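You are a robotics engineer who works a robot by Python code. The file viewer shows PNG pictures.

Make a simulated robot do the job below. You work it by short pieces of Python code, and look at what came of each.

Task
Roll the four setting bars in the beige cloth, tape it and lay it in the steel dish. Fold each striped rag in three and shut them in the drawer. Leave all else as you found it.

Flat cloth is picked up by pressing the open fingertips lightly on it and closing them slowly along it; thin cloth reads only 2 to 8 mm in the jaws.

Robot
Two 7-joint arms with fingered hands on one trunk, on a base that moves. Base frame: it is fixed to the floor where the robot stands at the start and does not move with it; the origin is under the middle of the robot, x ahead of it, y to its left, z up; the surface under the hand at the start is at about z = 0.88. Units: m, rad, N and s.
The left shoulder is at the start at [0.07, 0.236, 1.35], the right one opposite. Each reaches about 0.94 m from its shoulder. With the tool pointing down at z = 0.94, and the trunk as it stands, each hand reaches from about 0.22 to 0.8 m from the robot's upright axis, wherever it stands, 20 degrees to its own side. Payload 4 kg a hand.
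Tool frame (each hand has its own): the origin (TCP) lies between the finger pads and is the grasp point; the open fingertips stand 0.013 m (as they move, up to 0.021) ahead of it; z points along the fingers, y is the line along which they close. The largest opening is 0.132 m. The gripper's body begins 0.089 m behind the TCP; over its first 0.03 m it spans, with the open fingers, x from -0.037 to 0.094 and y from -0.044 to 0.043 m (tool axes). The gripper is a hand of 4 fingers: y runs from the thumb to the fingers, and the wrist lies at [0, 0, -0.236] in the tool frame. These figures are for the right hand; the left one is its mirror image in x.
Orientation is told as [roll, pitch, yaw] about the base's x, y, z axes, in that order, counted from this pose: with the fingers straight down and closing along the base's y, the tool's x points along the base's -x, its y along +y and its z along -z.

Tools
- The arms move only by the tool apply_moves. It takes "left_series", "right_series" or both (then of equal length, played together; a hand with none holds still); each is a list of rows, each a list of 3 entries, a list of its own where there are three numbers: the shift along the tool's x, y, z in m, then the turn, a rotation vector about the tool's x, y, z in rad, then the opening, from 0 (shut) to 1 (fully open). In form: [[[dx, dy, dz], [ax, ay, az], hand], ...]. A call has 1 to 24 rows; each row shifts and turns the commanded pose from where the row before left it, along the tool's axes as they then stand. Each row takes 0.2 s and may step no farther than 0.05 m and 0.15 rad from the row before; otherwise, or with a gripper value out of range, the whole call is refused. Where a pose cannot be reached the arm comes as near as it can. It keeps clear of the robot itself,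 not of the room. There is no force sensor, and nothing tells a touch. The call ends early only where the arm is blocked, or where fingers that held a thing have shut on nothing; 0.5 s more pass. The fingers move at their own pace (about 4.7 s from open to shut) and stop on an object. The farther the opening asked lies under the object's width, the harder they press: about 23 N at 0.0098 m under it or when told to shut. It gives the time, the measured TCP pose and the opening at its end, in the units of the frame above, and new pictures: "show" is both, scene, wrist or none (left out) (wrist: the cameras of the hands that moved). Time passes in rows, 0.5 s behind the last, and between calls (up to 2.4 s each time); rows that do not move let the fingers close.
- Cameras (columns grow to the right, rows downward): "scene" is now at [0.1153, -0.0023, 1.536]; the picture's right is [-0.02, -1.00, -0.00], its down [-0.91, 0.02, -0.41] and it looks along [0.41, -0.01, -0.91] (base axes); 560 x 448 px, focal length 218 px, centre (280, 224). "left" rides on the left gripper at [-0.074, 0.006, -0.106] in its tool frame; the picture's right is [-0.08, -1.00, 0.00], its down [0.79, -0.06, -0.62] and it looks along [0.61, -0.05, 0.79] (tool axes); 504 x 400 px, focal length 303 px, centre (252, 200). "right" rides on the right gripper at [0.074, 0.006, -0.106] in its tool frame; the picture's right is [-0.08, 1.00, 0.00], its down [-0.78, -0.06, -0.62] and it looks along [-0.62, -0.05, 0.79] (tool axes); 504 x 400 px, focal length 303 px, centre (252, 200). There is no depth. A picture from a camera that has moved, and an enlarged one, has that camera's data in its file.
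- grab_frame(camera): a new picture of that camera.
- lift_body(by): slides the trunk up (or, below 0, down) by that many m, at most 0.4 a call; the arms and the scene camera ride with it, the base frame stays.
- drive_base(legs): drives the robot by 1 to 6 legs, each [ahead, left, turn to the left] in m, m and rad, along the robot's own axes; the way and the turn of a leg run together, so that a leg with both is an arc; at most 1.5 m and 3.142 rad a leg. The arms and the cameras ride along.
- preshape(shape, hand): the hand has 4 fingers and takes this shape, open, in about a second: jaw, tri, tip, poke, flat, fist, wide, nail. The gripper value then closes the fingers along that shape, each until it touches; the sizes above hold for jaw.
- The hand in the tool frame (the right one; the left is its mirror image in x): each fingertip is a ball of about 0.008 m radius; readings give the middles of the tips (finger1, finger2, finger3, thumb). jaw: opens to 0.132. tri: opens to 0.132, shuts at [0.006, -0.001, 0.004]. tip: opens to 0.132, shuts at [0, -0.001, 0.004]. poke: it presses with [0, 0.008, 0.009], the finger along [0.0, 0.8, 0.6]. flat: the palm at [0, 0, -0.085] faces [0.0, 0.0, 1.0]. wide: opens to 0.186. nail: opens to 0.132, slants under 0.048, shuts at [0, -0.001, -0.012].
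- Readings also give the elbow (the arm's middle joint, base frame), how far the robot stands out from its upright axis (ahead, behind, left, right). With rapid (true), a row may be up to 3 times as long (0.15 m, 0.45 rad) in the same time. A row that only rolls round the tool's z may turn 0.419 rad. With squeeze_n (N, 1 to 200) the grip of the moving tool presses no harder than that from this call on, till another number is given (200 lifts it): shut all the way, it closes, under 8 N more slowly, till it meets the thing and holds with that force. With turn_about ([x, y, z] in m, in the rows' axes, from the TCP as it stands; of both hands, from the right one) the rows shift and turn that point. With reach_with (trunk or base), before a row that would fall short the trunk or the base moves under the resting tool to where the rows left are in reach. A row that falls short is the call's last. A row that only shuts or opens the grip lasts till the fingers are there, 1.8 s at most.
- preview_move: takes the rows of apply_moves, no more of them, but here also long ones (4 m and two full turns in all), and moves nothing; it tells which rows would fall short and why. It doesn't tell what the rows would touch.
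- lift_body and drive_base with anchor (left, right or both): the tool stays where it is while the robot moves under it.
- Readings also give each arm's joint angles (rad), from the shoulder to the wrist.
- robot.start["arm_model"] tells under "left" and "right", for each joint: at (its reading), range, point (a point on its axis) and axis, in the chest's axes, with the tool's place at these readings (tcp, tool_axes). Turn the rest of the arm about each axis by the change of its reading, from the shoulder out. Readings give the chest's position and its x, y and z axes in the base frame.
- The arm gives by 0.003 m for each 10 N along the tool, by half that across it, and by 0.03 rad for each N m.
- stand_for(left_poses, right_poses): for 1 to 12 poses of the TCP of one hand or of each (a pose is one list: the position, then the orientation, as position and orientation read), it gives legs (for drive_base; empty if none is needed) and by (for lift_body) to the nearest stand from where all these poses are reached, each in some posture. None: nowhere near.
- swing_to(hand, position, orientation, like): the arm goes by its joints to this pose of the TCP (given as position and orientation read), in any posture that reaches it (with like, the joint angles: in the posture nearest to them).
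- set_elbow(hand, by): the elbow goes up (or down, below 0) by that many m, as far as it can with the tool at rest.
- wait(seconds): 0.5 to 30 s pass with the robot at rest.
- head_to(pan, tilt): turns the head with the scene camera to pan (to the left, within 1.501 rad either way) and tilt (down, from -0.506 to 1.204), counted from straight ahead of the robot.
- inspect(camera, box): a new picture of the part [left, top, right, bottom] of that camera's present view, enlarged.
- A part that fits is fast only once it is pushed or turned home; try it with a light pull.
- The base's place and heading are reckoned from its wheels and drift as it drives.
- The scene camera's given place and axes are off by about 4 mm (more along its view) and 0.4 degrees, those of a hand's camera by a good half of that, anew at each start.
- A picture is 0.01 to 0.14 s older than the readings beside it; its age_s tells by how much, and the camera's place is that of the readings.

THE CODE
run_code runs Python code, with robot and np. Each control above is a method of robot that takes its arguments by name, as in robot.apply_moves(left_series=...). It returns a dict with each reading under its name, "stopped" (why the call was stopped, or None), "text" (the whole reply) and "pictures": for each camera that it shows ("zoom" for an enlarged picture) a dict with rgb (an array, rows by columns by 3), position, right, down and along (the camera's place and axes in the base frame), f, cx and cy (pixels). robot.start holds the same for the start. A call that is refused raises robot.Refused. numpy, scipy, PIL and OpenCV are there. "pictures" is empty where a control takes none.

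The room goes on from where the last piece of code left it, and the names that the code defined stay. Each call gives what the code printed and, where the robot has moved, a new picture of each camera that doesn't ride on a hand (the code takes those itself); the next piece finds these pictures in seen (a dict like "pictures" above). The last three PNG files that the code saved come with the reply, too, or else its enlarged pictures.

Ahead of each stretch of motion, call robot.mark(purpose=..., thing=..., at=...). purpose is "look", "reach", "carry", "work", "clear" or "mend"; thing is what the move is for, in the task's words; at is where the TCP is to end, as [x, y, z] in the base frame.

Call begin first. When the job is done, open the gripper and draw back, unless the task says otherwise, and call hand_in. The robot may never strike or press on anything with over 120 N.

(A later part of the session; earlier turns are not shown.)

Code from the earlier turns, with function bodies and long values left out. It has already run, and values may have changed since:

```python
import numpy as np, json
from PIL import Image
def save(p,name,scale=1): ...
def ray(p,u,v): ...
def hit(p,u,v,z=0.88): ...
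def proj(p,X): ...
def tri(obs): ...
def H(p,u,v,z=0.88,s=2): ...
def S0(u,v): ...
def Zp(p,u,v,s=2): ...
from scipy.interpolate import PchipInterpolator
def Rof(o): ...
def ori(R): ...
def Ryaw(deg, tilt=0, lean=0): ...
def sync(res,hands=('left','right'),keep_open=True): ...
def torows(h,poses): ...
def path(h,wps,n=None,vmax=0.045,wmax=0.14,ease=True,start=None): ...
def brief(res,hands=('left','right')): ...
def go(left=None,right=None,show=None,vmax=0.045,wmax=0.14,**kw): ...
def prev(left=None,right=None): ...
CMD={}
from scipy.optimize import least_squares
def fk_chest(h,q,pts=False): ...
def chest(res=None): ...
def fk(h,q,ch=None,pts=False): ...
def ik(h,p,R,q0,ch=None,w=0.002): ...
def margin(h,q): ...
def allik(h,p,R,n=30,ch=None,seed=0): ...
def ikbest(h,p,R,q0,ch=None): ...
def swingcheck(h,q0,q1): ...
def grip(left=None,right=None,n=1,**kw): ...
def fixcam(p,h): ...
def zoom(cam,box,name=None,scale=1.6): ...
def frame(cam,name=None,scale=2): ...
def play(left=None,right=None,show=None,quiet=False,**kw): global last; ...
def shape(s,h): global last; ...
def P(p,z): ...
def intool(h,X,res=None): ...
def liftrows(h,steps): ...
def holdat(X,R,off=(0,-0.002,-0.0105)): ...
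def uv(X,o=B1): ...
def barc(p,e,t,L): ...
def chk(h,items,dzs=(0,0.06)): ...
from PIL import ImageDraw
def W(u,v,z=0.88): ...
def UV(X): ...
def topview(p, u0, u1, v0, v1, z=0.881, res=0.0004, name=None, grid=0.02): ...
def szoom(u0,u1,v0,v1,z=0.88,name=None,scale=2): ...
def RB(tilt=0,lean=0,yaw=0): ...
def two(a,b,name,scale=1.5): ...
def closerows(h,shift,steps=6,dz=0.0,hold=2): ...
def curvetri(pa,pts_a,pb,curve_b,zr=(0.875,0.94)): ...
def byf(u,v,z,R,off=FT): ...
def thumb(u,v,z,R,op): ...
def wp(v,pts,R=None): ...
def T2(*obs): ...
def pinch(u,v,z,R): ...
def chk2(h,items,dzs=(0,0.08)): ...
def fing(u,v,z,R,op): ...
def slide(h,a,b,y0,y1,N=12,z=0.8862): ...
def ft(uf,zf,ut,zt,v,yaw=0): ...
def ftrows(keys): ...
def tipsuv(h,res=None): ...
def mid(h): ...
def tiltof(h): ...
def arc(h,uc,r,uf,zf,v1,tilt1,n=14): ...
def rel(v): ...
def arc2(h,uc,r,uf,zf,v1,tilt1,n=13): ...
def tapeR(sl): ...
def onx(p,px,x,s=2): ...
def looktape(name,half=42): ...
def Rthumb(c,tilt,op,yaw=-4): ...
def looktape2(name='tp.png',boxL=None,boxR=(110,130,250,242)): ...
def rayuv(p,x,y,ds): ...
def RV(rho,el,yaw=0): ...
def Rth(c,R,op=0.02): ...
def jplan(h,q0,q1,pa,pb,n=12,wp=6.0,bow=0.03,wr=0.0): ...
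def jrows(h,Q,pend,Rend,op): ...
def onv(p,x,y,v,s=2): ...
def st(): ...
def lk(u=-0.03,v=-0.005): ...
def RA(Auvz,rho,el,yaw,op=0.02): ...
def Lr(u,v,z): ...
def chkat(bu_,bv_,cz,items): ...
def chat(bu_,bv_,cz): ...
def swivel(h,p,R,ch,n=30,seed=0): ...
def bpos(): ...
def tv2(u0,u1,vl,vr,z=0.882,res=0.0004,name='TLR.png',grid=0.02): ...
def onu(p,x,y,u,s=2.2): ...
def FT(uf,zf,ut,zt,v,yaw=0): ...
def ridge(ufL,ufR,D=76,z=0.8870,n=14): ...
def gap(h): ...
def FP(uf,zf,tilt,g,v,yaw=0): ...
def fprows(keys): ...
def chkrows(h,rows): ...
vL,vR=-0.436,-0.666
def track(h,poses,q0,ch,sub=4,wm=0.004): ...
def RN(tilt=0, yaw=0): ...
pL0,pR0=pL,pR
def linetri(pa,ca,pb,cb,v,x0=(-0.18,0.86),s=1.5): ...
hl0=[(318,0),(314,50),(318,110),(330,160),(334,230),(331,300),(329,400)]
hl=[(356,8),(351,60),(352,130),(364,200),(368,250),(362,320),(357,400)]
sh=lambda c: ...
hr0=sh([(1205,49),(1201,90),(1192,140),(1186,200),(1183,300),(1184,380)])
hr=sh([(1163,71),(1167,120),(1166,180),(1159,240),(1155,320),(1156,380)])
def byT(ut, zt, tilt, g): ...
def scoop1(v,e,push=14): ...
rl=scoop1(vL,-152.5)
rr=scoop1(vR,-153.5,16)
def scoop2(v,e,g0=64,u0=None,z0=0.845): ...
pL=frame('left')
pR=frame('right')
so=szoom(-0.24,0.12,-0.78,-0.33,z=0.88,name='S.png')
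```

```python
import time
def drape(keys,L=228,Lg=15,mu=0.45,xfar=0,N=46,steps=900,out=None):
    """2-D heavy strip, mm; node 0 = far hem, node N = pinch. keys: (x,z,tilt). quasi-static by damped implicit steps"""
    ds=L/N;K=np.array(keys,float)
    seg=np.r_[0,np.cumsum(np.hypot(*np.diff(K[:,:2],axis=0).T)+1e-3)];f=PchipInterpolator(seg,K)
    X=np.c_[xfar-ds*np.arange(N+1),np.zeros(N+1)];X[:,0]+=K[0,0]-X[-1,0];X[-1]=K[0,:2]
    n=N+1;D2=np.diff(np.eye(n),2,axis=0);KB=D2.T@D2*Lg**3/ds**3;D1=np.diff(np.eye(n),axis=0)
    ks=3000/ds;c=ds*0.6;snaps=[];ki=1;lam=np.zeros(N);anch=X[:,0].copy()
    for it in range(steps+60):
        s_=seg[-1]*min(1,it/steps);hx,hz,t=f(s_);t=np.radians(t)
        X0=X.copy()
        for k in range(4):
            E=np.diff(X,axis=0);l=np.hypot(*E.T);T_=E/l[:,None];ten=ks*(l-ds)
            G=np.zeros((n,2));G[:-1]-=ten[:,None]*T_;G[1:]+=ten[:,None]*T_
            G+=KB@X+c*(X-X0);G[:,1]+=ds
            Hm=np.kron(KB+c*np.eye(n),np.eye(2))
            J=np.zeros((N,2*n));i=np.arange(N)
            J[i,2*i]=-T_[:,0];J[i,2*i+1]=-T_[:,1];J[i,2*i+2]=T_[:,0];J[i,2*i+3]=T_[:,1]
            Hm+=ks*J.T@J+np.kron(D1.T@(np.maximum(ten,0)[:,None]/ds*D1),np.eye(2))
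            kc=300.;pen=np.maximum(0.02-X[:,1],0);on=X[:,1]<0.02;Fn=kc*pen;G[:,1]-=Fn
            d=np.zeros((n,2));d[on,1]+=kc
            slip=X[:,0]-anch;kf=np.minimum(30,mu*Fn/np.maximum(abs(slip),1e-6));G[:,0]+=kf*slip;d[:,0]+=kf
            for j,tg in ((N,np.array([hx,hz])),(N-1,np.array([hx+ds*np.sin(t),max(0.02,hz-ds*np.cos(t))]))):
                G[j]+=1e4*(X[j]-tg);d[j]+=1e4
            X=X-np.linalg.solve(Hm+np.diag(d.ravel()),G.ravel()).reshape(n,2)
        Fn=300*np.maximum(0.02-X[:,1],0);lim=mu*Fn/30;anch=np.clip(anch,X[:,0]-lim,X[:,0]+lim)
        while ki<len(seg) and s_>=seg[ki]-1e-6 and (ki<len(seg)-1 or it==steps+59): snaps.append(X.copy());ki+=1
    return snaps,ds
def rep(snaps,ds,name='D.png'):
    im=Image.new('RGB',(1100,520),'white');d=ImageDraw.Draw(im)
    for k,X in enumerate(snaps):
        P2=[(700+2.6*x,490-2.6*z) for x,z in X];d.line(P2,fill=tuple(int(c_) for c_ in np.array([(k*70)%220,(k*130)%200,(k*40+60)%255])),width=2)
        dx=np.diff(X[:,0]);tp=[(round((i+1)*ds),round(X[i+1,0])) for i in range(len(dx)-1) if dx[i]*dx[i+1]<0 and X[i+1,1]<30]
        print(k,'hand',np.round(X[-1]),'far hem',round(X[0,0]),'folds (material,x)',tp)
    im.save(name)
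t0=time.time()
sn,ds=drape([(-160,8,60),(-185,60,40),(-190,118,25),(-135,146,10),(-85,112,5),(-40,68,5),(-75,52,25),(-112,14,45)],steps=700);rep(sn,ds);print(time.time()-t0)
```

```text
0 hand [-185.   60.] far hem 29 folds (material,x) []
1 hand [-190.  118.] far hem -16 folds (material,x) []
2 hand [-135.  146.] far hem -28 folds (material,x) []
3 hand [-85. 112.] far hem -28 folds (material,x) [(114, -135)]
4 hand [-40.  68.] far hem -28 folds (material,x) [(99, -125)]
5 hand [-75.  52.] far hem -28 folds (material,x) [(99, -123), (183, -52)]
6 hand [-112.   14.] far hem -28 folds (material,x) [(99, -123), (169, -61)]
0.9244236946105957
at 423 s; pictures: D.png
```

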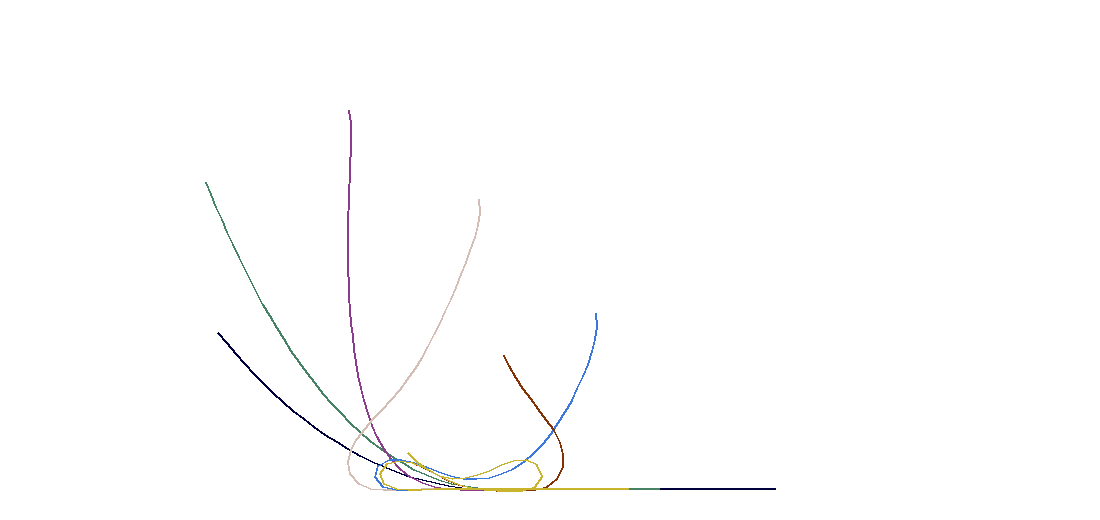

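```python
keys=[(-160,8,60),(-198,60,45),(-215,122,30),(-165,160,15),(-95,135,10),(-35,78,10),(-62,58,25),(-98,16,42)]
for Lg,mu in ((15,0.45),(12,0.45),(20,0.45),(15,0.25),(15,0.8)):
    sn,ds=drape(keys,Lg=Lg,mu=mu,steps=900,N=57);print('Lg',Lg,'mu',mu)
    rep([sn[2],sn[4],sn[6]],ds,'D2.png')
sn,ds=drape(keys,steps=900,N=57);rep(sn,ds)
print('far hem now',[np.round(UV(hit(so,x/2,y/2,0.882))*1000) for x,y in ((187,233),(300,226),(560,211),(780,223),(883,222))],'edge',np.round(UV(hit(so,1000/2,597/2,0.879))*1000))
```

```text
Lg 15 mu 0.45
0 hand [-165.  160.] far hem -63 folds (material,x) []
1 hand [-35.  78.] far hem -63 folds (material,x) [(72, -133)]
2 hand [-98.  16.] far hem -63 folds (material,x) [(72, -133), (168, -47)]
Lg 12 mu 0.45
0 hand [-165.  160.] far hem -63 folds (material,x) []
1 hand [-35.  78.] far hem -63 folds (material,x) [(72, -134)]
2 hand [-98.  16.] far hem -63 folds (material,x) [(72, -134), (168, -47)]
Lg 20 mu 0.45
0 hand [-165.  160.] far hem -62 folds (material,x) []
1 hand [-35.  78.] far hem -62 folds (material,x) [(76, -135)]
2 hand [-98.  16.] far hem -62 folds (material,x) [(76, -132), (172, -49)]
Lg 15 mu 0.25
0 hand [-165.  160.] far hem -71 folds (material,x) []
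1 hand [-35.  78.] far hem -71 folds (material,x) [(68, -136)]
2 hand [-98.  16.] far hem -71 folds (material,x) [(68, -136), (168, -46)]
Lg 15 mu 0.8
0 hand [-165.  160.] far hem -55 folds (material,x) []
1 hand [-35.  78.] far hem -55 folds (material,x) [(76, -129)]
2 hand [-98.  16.] far hem -55 folds (material,x) [(76, -129), (168, -47)]
0 hand [-198.   60.] far hem 17 folds (material,x) []
1 hand [-215.  122.] far hem -43 folds (material,x) []
2 hand [-165.  160.] far hem -63 folds (material,x) []
3 hand [-95. 135.] far hem -63 folds (material,x) [(92, -149)]
4 hand [-35.  78.] far hem -63 folds (material,x) [(72, -133)]
5 hand [-62.  58.] far hem -63 folds (material,x) [(72, -133), (180, -41)]
6 hand [-98.  16.] far hem -63 folds (material,x) [(72, -133), (168, -47)]
far hem now [array([  46., -393.,  882.]), array([  50., -446.,  882.]), array([  59., -570.,  882.]), array([  51., -673.,  882.]), array([  51., -722.,  882.])] edge [-157. -747.  879.]
at 423 s; pictures: D2.png, D.png
```

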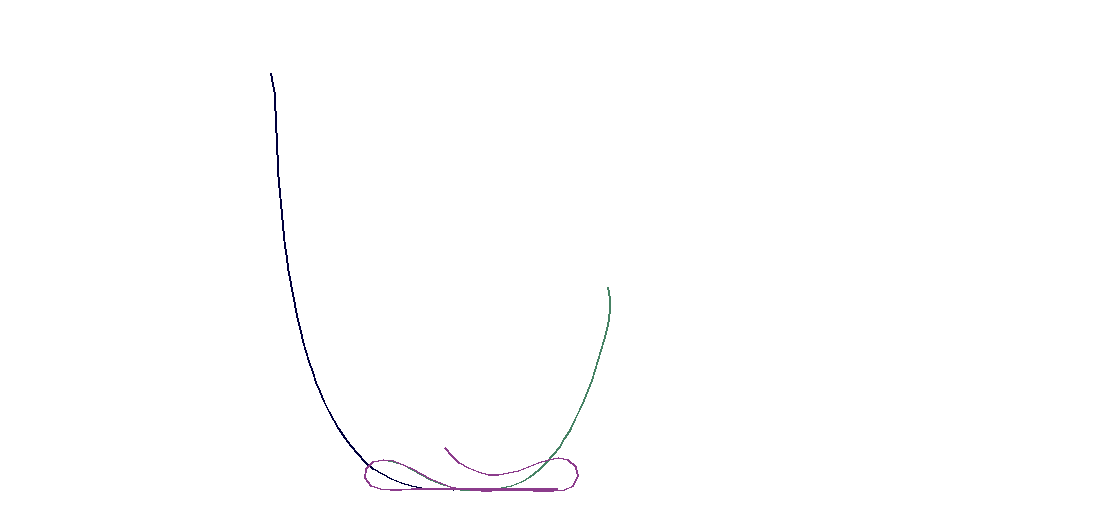

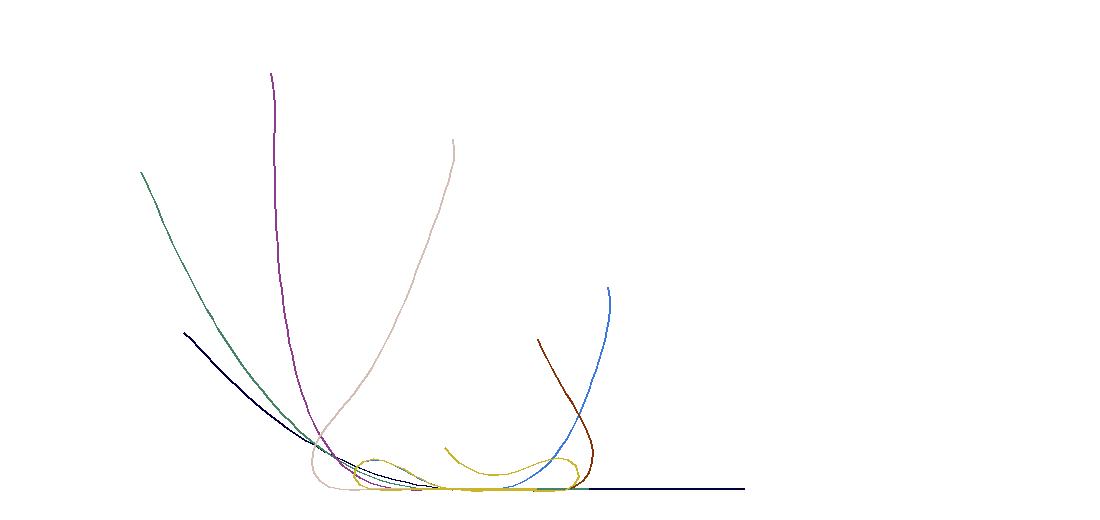

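```python
def pinchrows(h,keys,zb=0.8815):
    """keys: (row,u mm,height mm,tilt,v); first key is taken from the present command"""
    m=mid(h);X0=UV(CMD[h][0]+CMD[h][1]@m);t0=tiltof(h)
    K=np.array([(0,X0[0]*1000,(X0[2]-zb)*1000,t0,X0[1])]+list(keys),float);f=PchipInterpolator(K[:,0],K[:,1:]);out=[]
    for i in range(1,int(K[-1,0])+1):
        u,z,t,v=f(i);R=RB(t);out.append((W(u/1000,v,zb+z/1000)-R@m,R,0.0))
    return out
def run2(rl,rr,**kw):
    n=len(rl);idx=list(range(n)) if n<=24 else [int(round(x)) for x in np.linspace(0,n-1,24)]
    t=robot.preview_move(left_series=torows('left',[rl[i] for i in idx]),right_series=torows('right',[rr[i] for i in idx]))['text']
    if 'every row is in reach' not in t: print(t);return None
    return play(left=rl,right=rr,quiet=True,**kw)
print(tiltof('left'),tiltof('right'))
vL2,vR2=-0.440,-0.662
k1=lambda v:[(2,-170,16,50,v),(5,-196,62,42,v),(8,-208,120,30,v),(12,-165,156,18,v)]
rl=pinchrows('left',k1(vL2));rr=pinchrows('right',k1(vR2));print(chkrows('left',rl),chkrows('right',rr))
robot.mark(purpose='work',thing='orange striped rag',at=[float(x) for x in rl[-1][0]])
r=run2(rl,rr);st();print(gap('left'),gap('right'))
pL=frame('left');pR=frame('right');two(pL,pR,'LR.png')
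so=szoom(-0.24,0.12,-0.78,-0.33,z=0.88,name='S.png')
```

```text
52.0 52.0
(np.float64(0.022), 0.075) (np.float64(0.022), 0.075)
L [[-161.1, -417.0, 1042.7], [-175.4, -439.0, 1032.8], [-161.2, -463.0, 1042.8], [-163.3, -439.3, 1042.2]] 
R [[-160.6, -684.5, 1043.3], [-172.7, -660.9, 1032.7], [-161.6, -637.2, 1041.5], [-159.1, -661.4, 1041.7]] t 426.4
15.3 16.3
at 427 s; pictures: scene, LR.png, S.png
```

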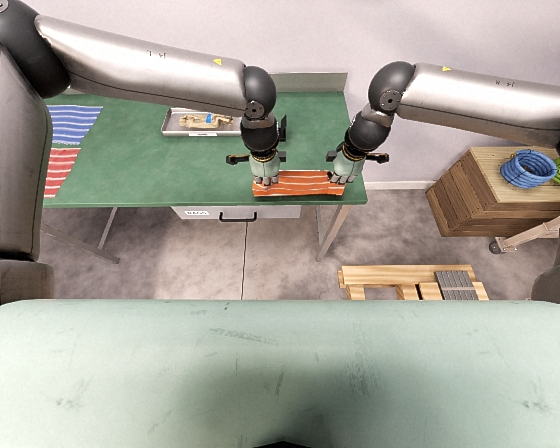

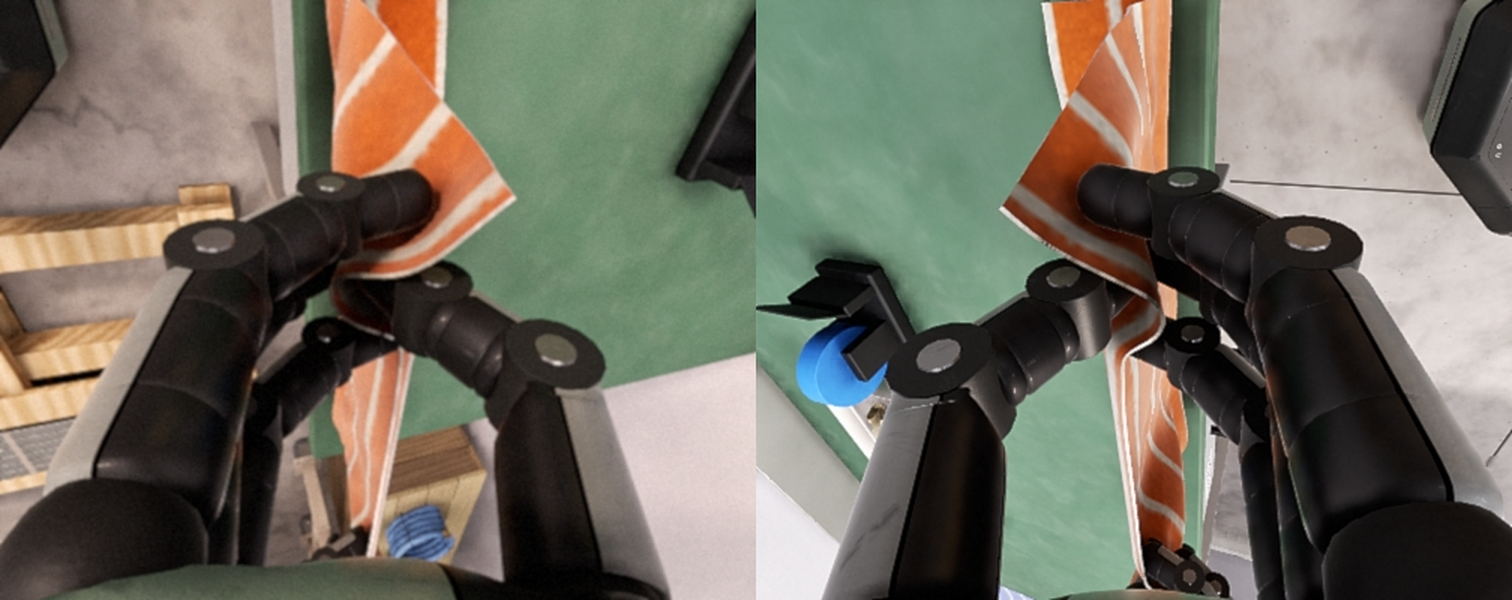

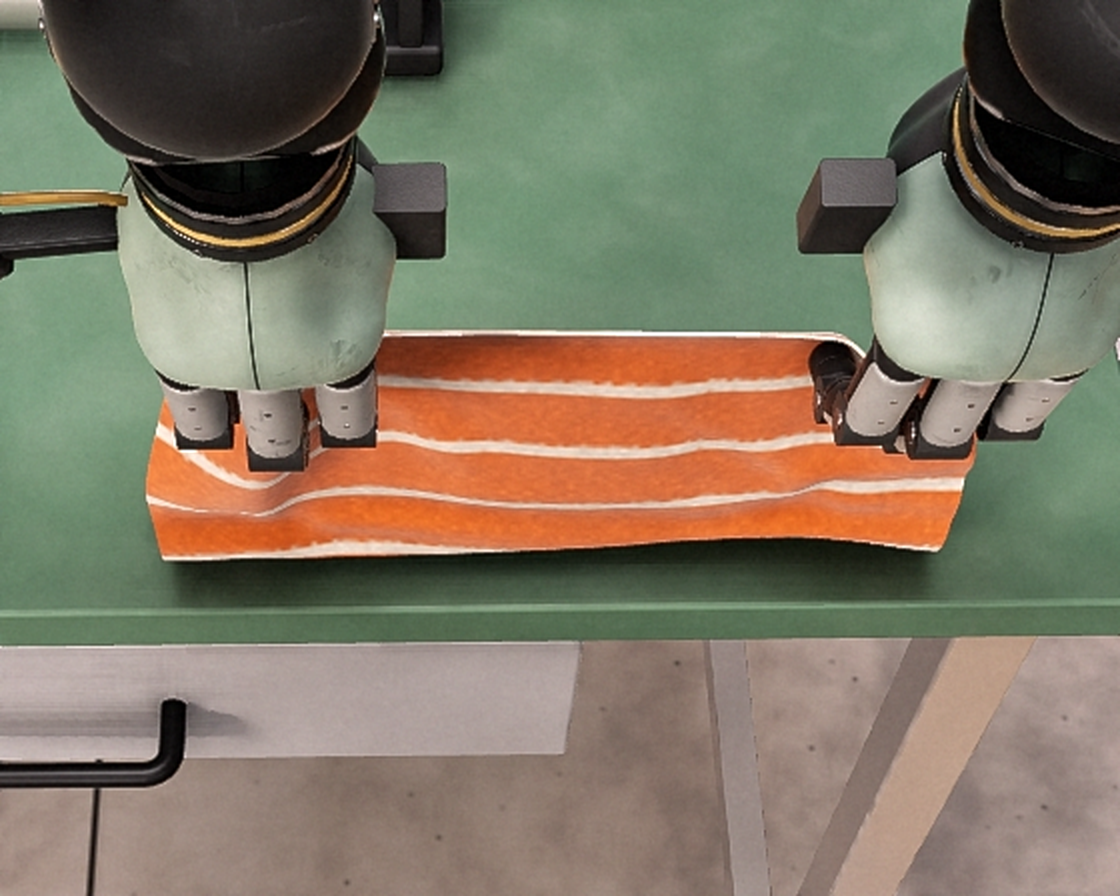

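```python
print('L',[np.round(UV(hit(pL,x/1.5,y/1.5,0.882))*1000) for x,y in ((447,2),(446,50),(444,98))])
print('R',[np.round(UV(hit(pR,(x-756)/1.5,y/1.5,0.882))*1000) for x,y in ((1043,3),(1048,55),(1060,108))])
print('edge L',np.round(UV(hit(pL,308/1.5,80/1.5,0.879))*1000),'R',np.round(UV(hit(pR,(1203-756)/1.5,80/1.5,0.879))*1000))
a=zoom('left',[190,0,340,120]);b=zoom('right',[170,0,320,120]);two(a,b,'A.png',1.6)
```

```text
L [array([ -78., -384.,  882.]), array([ -74., -407.,  882.]), array([ -70., -433.,  882.])]
R [array([ -66., -714.,  882.]), array([ -63., -689.,  882.]), array([ -65., -660.,  882.])]
edge L [-154. -424.  879.] R [-153. -674.  879.]
at 427 s; pictures: A.png
```

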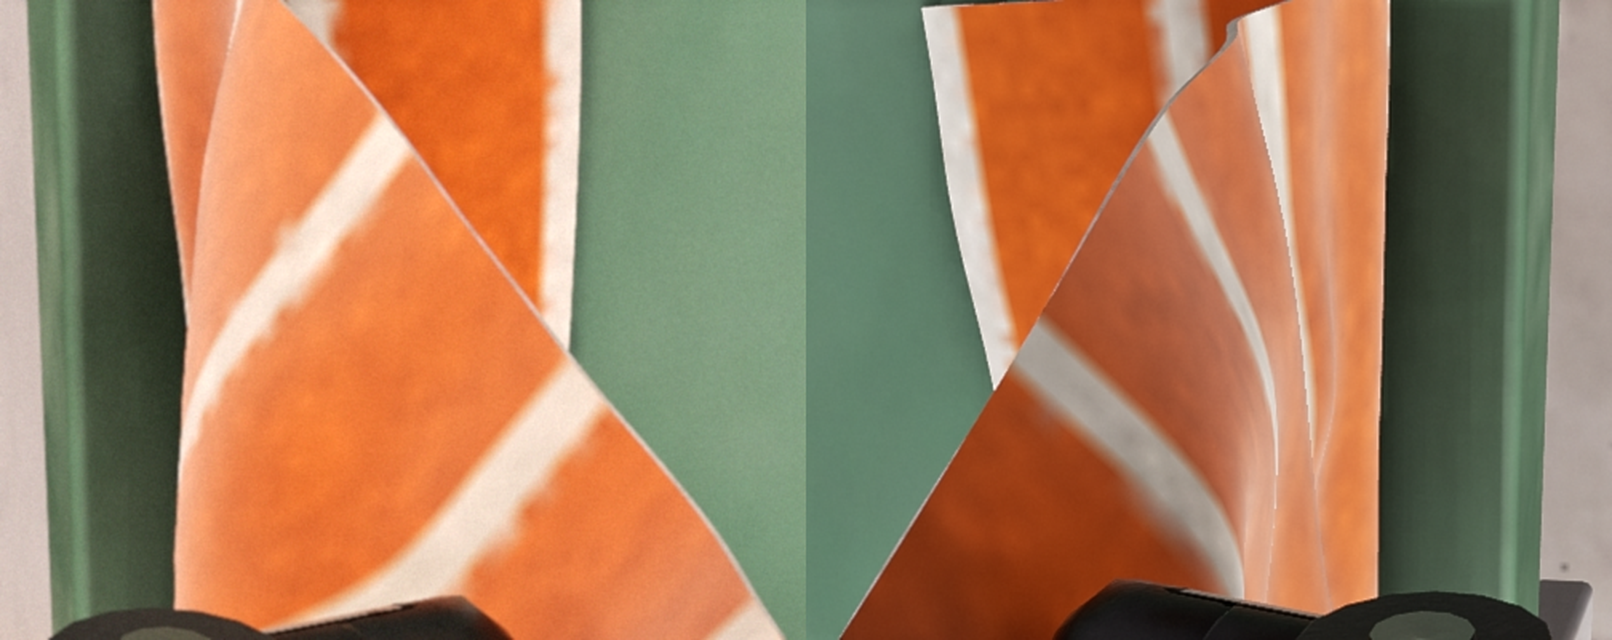

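```python
base=[(-160,8,60),(-170,16,55),(-196,62,42),(-208,120,30),(-165,156,18)]
for L_,mu in ((222,0.4),):
  for xr,zr in ((-75,80),(-65,78),(-58,74)):
    sn,ds=drape(base+[(-112,128,12),(xr,zr,12),(xr-26,zr-20,25),(-124,16,42)],L=L_,mu=mu,steps=1000,N=74);print(L_,mu,xr,zr)
    rep([sn[3],sn[5],sn[7]],ds,'D2.png')
```

```text
222 0.4 -75 80
0 hand [-165.  156.] far hem -64 folds (material,x) []
1 hand [-75.  80.] far hem -64 folds (material,x) [(90, -151)]
2 hand [-124.   16.] far hem -64 folds (material,x) [(90, -149), (168, -78)]
222 0.4 -65 78
0 hand [-165.  156.] far hem -64 folds (material,x) []
1 hand [-65.  78.] far hem -64 folds (material,x) [(84, -145)]
2 hand [-124.   16.] far hem -64 folds (material,x) [(84, -144), (165, -74)]
222 0.4 -58 74
0 hand [-165.  156.] far hem -64 folds (material,x) []
1 hand [-58.  74.] far hem -64 folds (material,x) [(81, -142)]
2 hand [-124.   16.] far hem -64 folds (material,x) [(81, -142), (162, -71)]
at 427 s; pictures: D2.png
```

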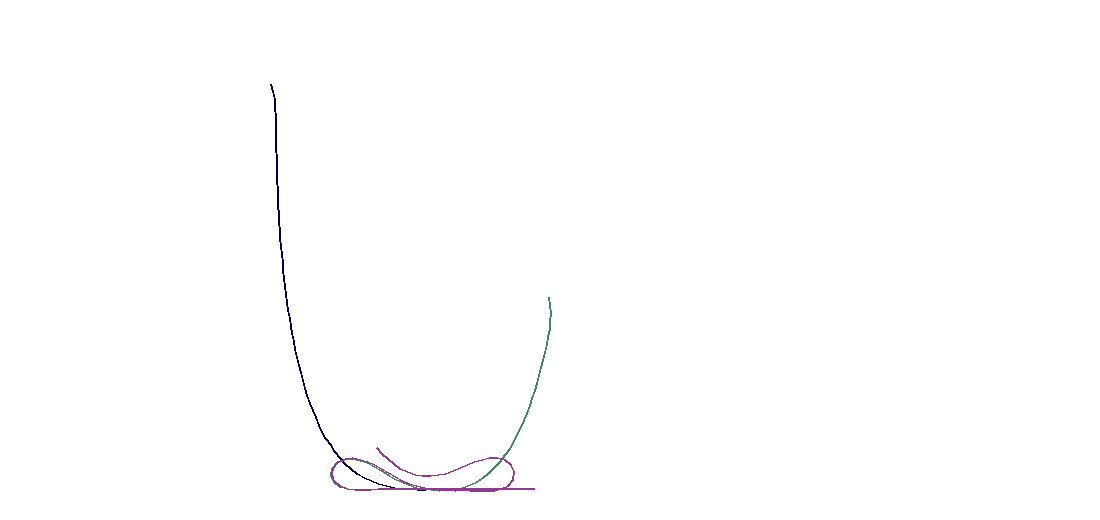

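```python
k2=lambda v,xf:[(4,xf-48,128,14,v),(9,xf-3,78,12,v)]
rl=pinchrows('left',k2(vL2,-70));rr=pinchrows('right',k2(vR2,-64))
robot.mark(purpose='work',thing='orange striped rag',at=[float(x) for x in rl[-1][0]])
r=run2(rl,rr);st();print(gap('left'),gap('right'))
pL=frame('left');pR=frame('right');two(pL,pR,'LR.png')
so=szoom(-0.22,0.02,-0.76,-0.35,z=0.88,name='S.png')
```

```text
L [[-64.6, -418.2, 963.9], [-79.9, -440.3, 955.6], [-64.8, -464.2, 964.2], [-67.0, -440.5, 963.7]] 
R [[-59.4, -684.5, 964.9], [-72.5, -661.0, 955.5], [-61.4, -638.8, 963.3], [-59.4, -661.2, 964.2]] t 429.7
15.3 15.7
at 430 s; pictures: scene, LR.png, S.png
```

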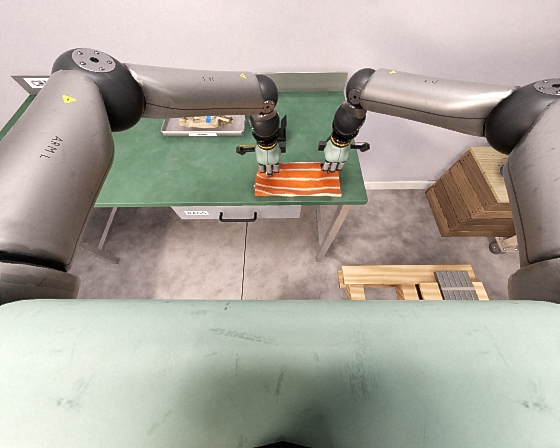

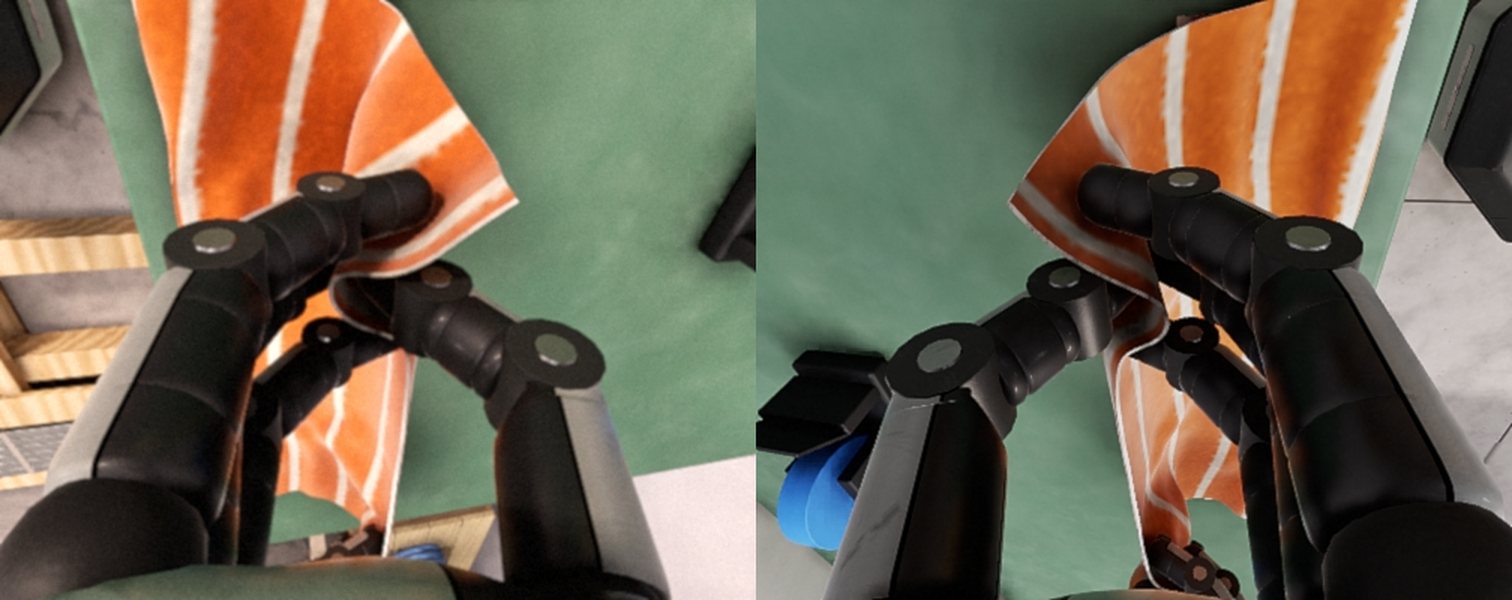

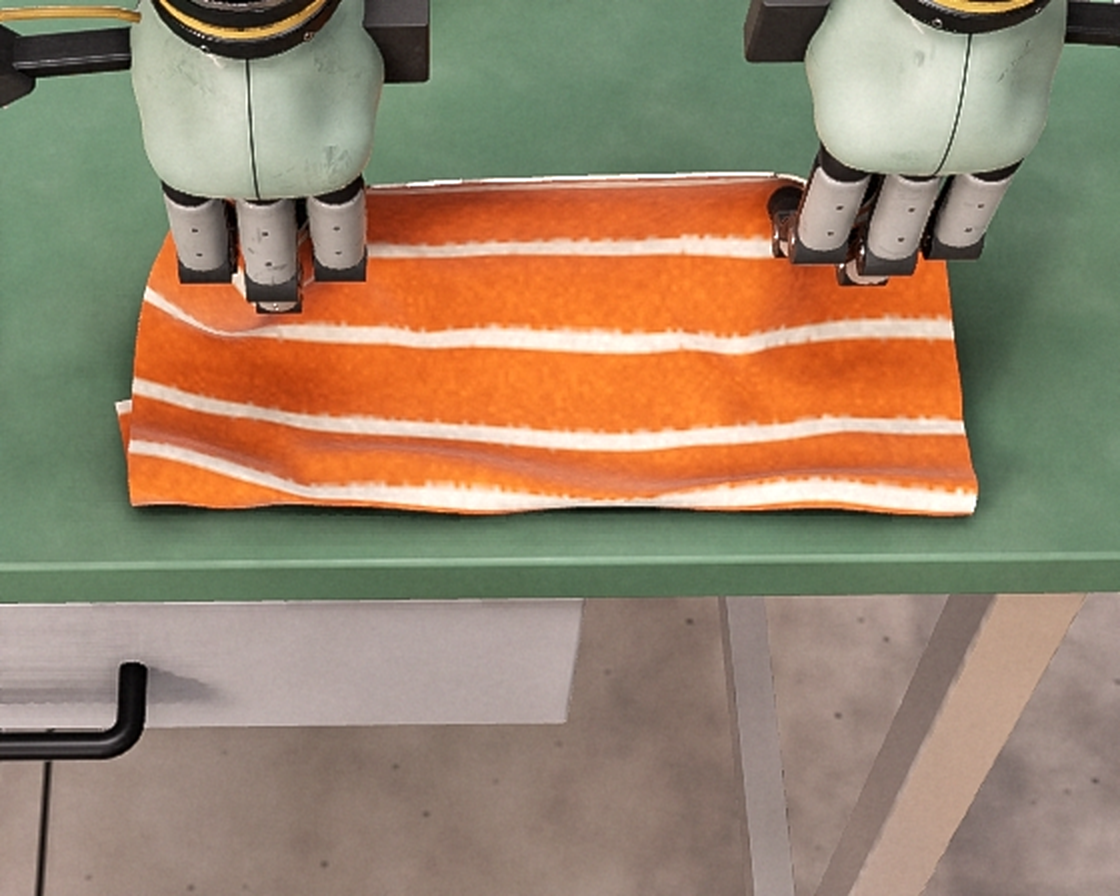

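```python
print('fold',[np.round(UV(hit(so,x/2,y/2,0.886))*1000) for x,y in ((131,503),(300,507),(560,508),(800,508),(974,512))])
print('far hem corner L',np.round(UV(hit(so,116/2,402/2,0.882))*1000),'R',np.round(UV(hit(pR,(1178-756)/1.5,16/1.5,0.882))*1000),'edge',np.round(UV(hit(so,560/2,558/2,0.879))*1000))
print('stripe3',[np.round(UV(hit(so,x/2,y/2,0.892))*1000) for x,y in ((130,446),(230,468),(330,492),(780,492),(970,500))])
topview(so,-0.18,0.0,-0.75,-0.36,0.885,0.00035,'T.png',grid=0.02)
```

```text
fold [array([-136., -394.,  886.]), array([-138., -458.,  886.]), array([-139., -558.,  886.]), array([-140., -650.,  886.]), array([-142., -716.,  886.])]
far hem corner L [ -85. -385.  882.] R [ -66. -714.  882.] edge [-157. -558.  879.]
stripe3 [array([-114., -393.,  892.]), array([-124., -432.,  892.]), array([-135., -470.,  892.]), array([-136., -642.,  892.]), array([-140., -714.,  892.])]
at 430 s; pictures: T.png
```

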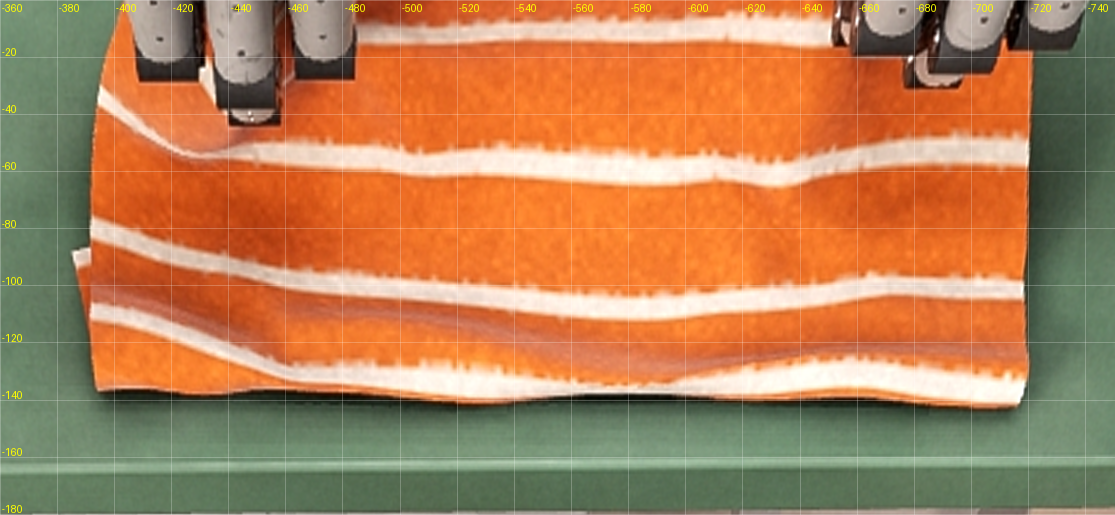

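```python
for xe in (-96,-104,-112):
    sn,ds=drape(base+[(-112,128,12),(-52,78,12),(-74,60,20),(xe,28,30)],L=222,mu=0.4,steps=1000,N=74);rep([sn[7]],ds,'D2.png')
xe=-104
rl=pinchrows('left',[(3,xe+14,62,20,vL2),(8,xe,28,30,vL2)]);rr=pinchrows('right',[(3,xe+18,62,20,vR2),(8,xe-2,28,30,vR2)])
robot.mark(purpose='work',thing='orange striped rag',at=[float(x) for x in rl[-1][0]])
r=run2(rl,rr);st();print(gap('left'),gap('right'))
pL=frame('left');pR=frame('right');two(pL,pR,'LR.png')
so=szoom(-0.22,0.02,-0.76,-0.35,z=0.88,name='S.png')
```

```text
0 hand [-96.  28.] far hem -64 folds (material,x) [(78, -137), (171, -54)]
0 hand [-104.   28.] far hem -64 folds (material,x) [(78, -137), (168, -58)]
0 hand [-112.   28.] far hem -64 folds (material,x) [(78, -137), (162, -62)]
L [[-95.5, -417.1, 916.2], [-108.2, -440.1, 903.3], [-96.4, -464.1, 916.0], [-98.3, -440.4, 915.0]] 
R [[-99.9, -684.5, 916.4], [-109.5, -661.1, 903.4], [-101.3, -638.9, 914.1], [-99.7, -661.3, 915.7]] t 432.3
15.3 15.7
at 432 s; pictures: scene, D2.png, LR.png, S.png
```

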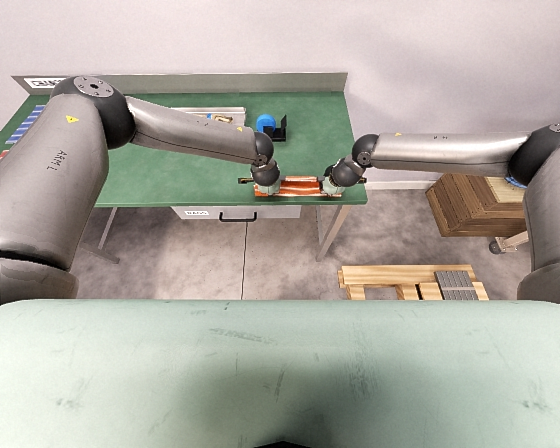

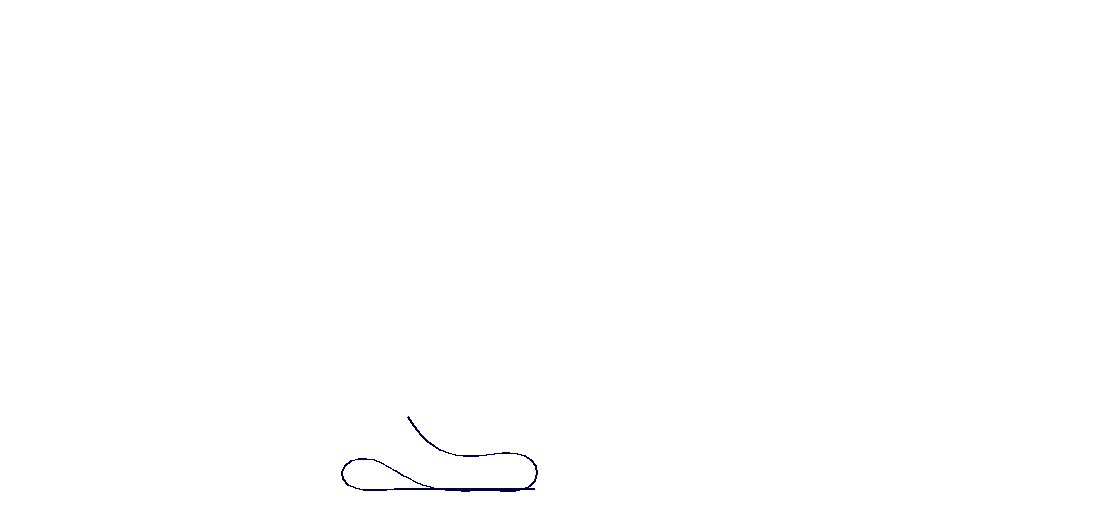

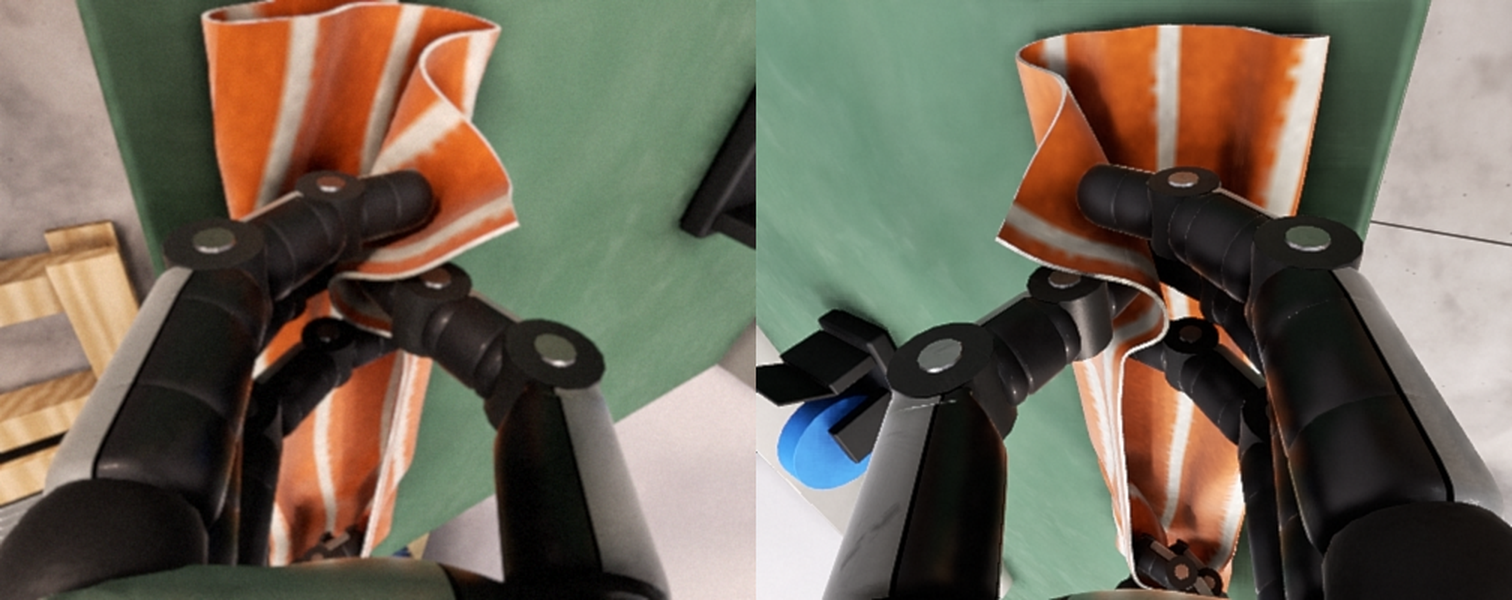

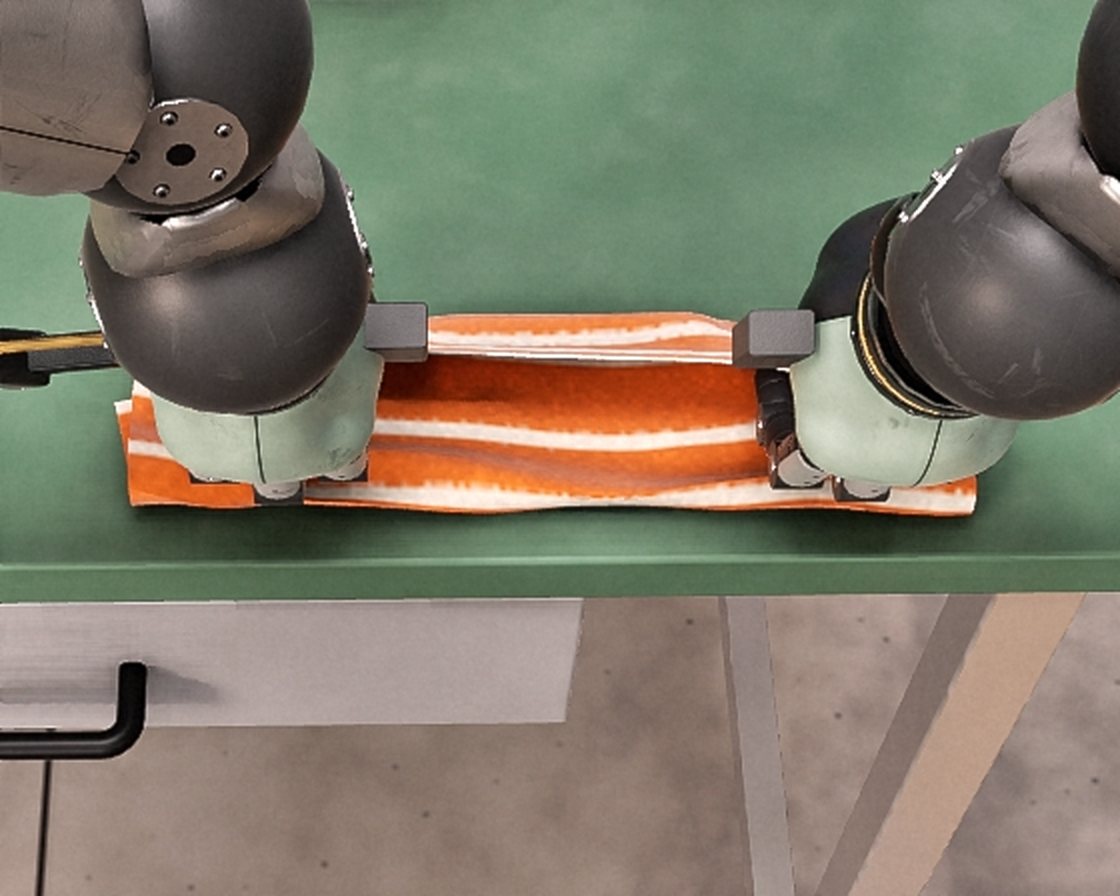

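```python
print('R fold1',np.round(UV(hit(pR,(1328-756)/1.5,38/1.5,0.886))*1000),'fold2',np.round(UV(hit(pR,(1018-756)/1.5,55/1.5,0.891))*1000),'s4',np.round(UV(hit(pR,(1168-756)/1.5,28/1.5,0.887))*1000),'s5',np.round(UV(hit(pR,(1055-756)/1.5,38/1.5,0.885))*1000))
print('L fold1',np.round(UV(hit(pL,203/1.5,17/1.5,0.887))*1000),'fold2',np.round(UV(hit(pL,500/1.5,28/1.5,0.892))*1000),'s3',np.round(UV(hit(pL,308/1.5,20/1.5,0.887))*1000),'s4',np.round(UV(hit(pL,412/1.5,8/1.5,0.887))*1000))
print('mid fold2',[np.round(UV(hit(so,x/2,y/2,0.893))*1000) for x,y in ((450,315),(680,312))])
```

```text
R fold1 [-141. -716.  886.] fold2 [ -54. -712.  891.] s4 [-102. -718.  887.] s5 [ -64. -716.  885.]
L fold1 [-135. -378.  887.] fold2 [ -50. -380.  892.] s3 [-110. -379.  887.] s4 [ -79. -376.  887.]
mid fold2 [array([ -52., -518.,  893.]), array([ -51., -610.,  893.])]
at 432 s; pictures: none, as the robot has not moved
```

```python
rl=pinchrows('left',[(3,-114,27,30,vL2)]);rr=pinchrows('right',[(3,-120,27,30,vR2)])
def release(h,rows,v,uf1,n=9,g1=66,z1=0.903,t1=26):
    p,R_,_=rows[-1];X=UV(p+R_@np.array([0,0.008,0.005]));t0=30
    return rows+fprows([(0,X[0]*1000,X[2],t0,18,v),(2,X[0]*1000-5,X[2],t0,27,v),(n,uf1,z1,t1,g1,v)])
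rl=release('left',rl,vL2,-172);rr=release('right',rr,vR2,-176)
robot.mark(purpose='clear',thing='orange striped rag',at=[float(x) for x in rl[-1][0]])
r=run2(rl,rr);st()
pL=frame('left');pR=frame('right');two(pL,pR,'LR.png')
so=szoom(-0.22,0.02,-0.76,-0.35,z=0.88,name='S.png')
```

```text
L [[-167.2, -417.0, 904.8], [-167.2, -440.1, 904.6], [-167.2, -463.1, 904.1], [-116.7, -439.9, 929.9]] 
R [[-171.5, -683.4, 904.7], [-172.9, -660.8, 903.9], [-171.5, -638.5, 904.3], [-119.9, -661.2, 931.1]] t 435.3
at 435 s; pictures: scene, LR.png, S.png
```

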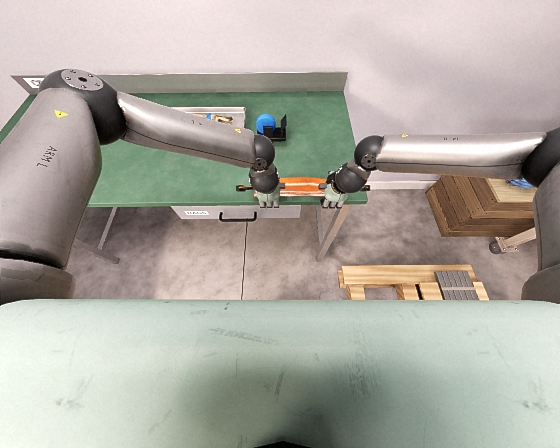

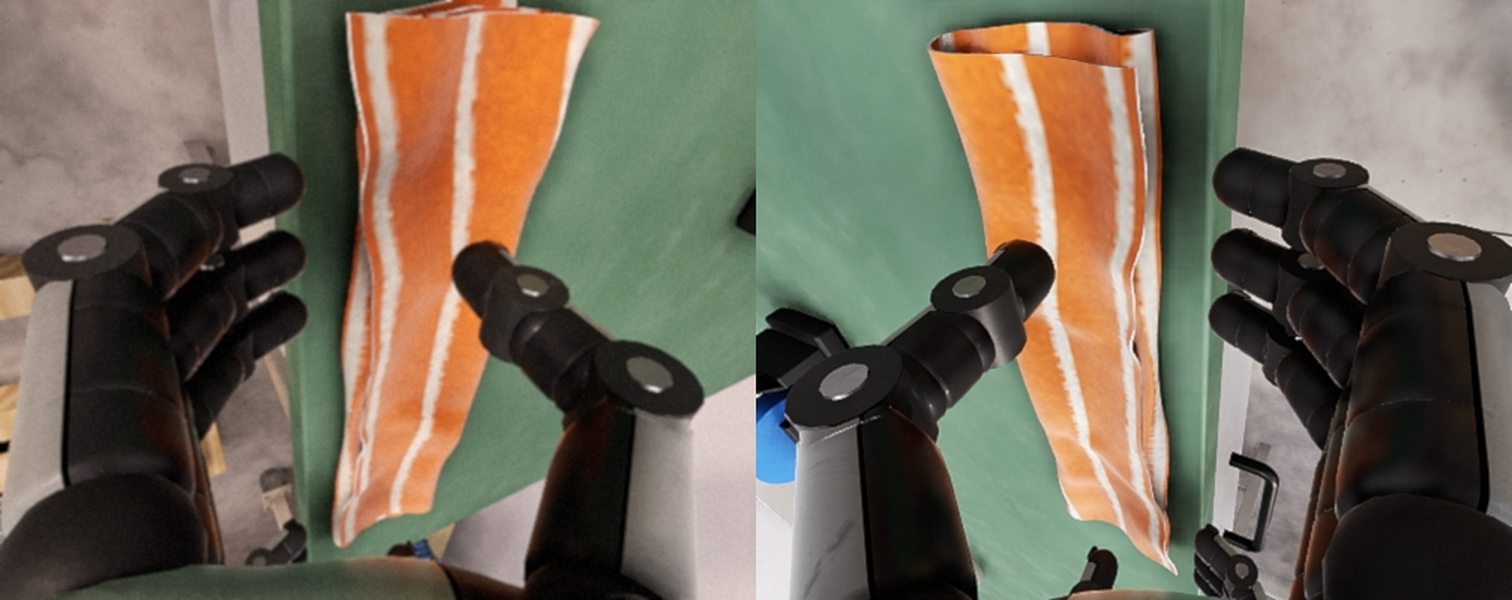

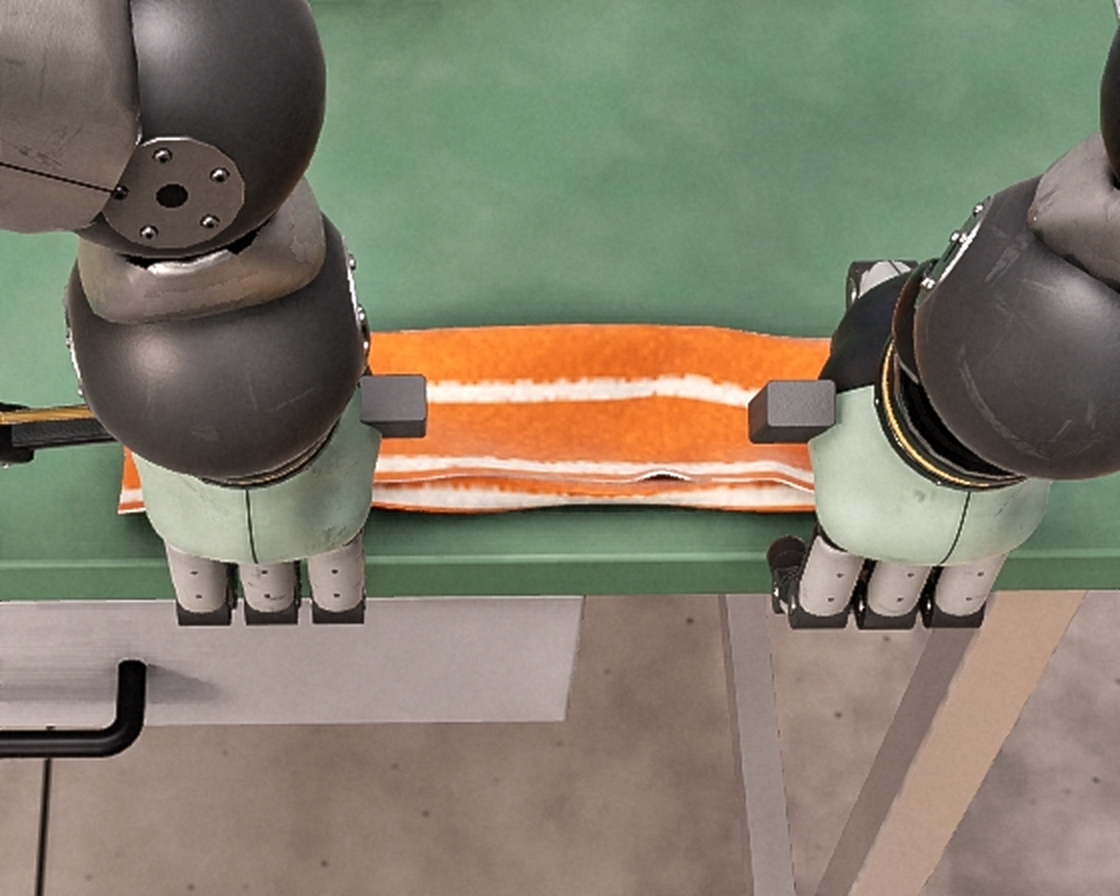

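```python
dz3=zoom('scene',[165,195,310,250],'D.png',2.2)
def onz(p,x,y,z,s=2.2): return np.round(UV(hit(p,x/s,y/s,z))*1000,1)
def HB(u,tilt,op,v=-0.303,z=0.789,lean=0,deep=0.006):
    R=RB(tilt,lean);return (W(u,v,z)+R@np.array([0,0.001,deep]),R,op)
for ln in (0,):
    prev(left=[HB(-0.225,35,0.035,z=0.87),HB(-0.186,35,0.035),HB(-0.30,35,0.0),HB(-0.40,32,0.0),HB(-0.45,32,0.0),HB(-0.50,32,0.0),HB(-0.53,32,0.0)])
```

```text
every row is in reach
left fingertips at the last pose, as now bent (base frame): [[-0.194, -0.238, 0.762], [-0.19, -0.261, 0.762], [-0.186, -0.283, 0.762], [-0.139, -0.252, 0.796]]
at 435 s; pictures: scene, D.png
```

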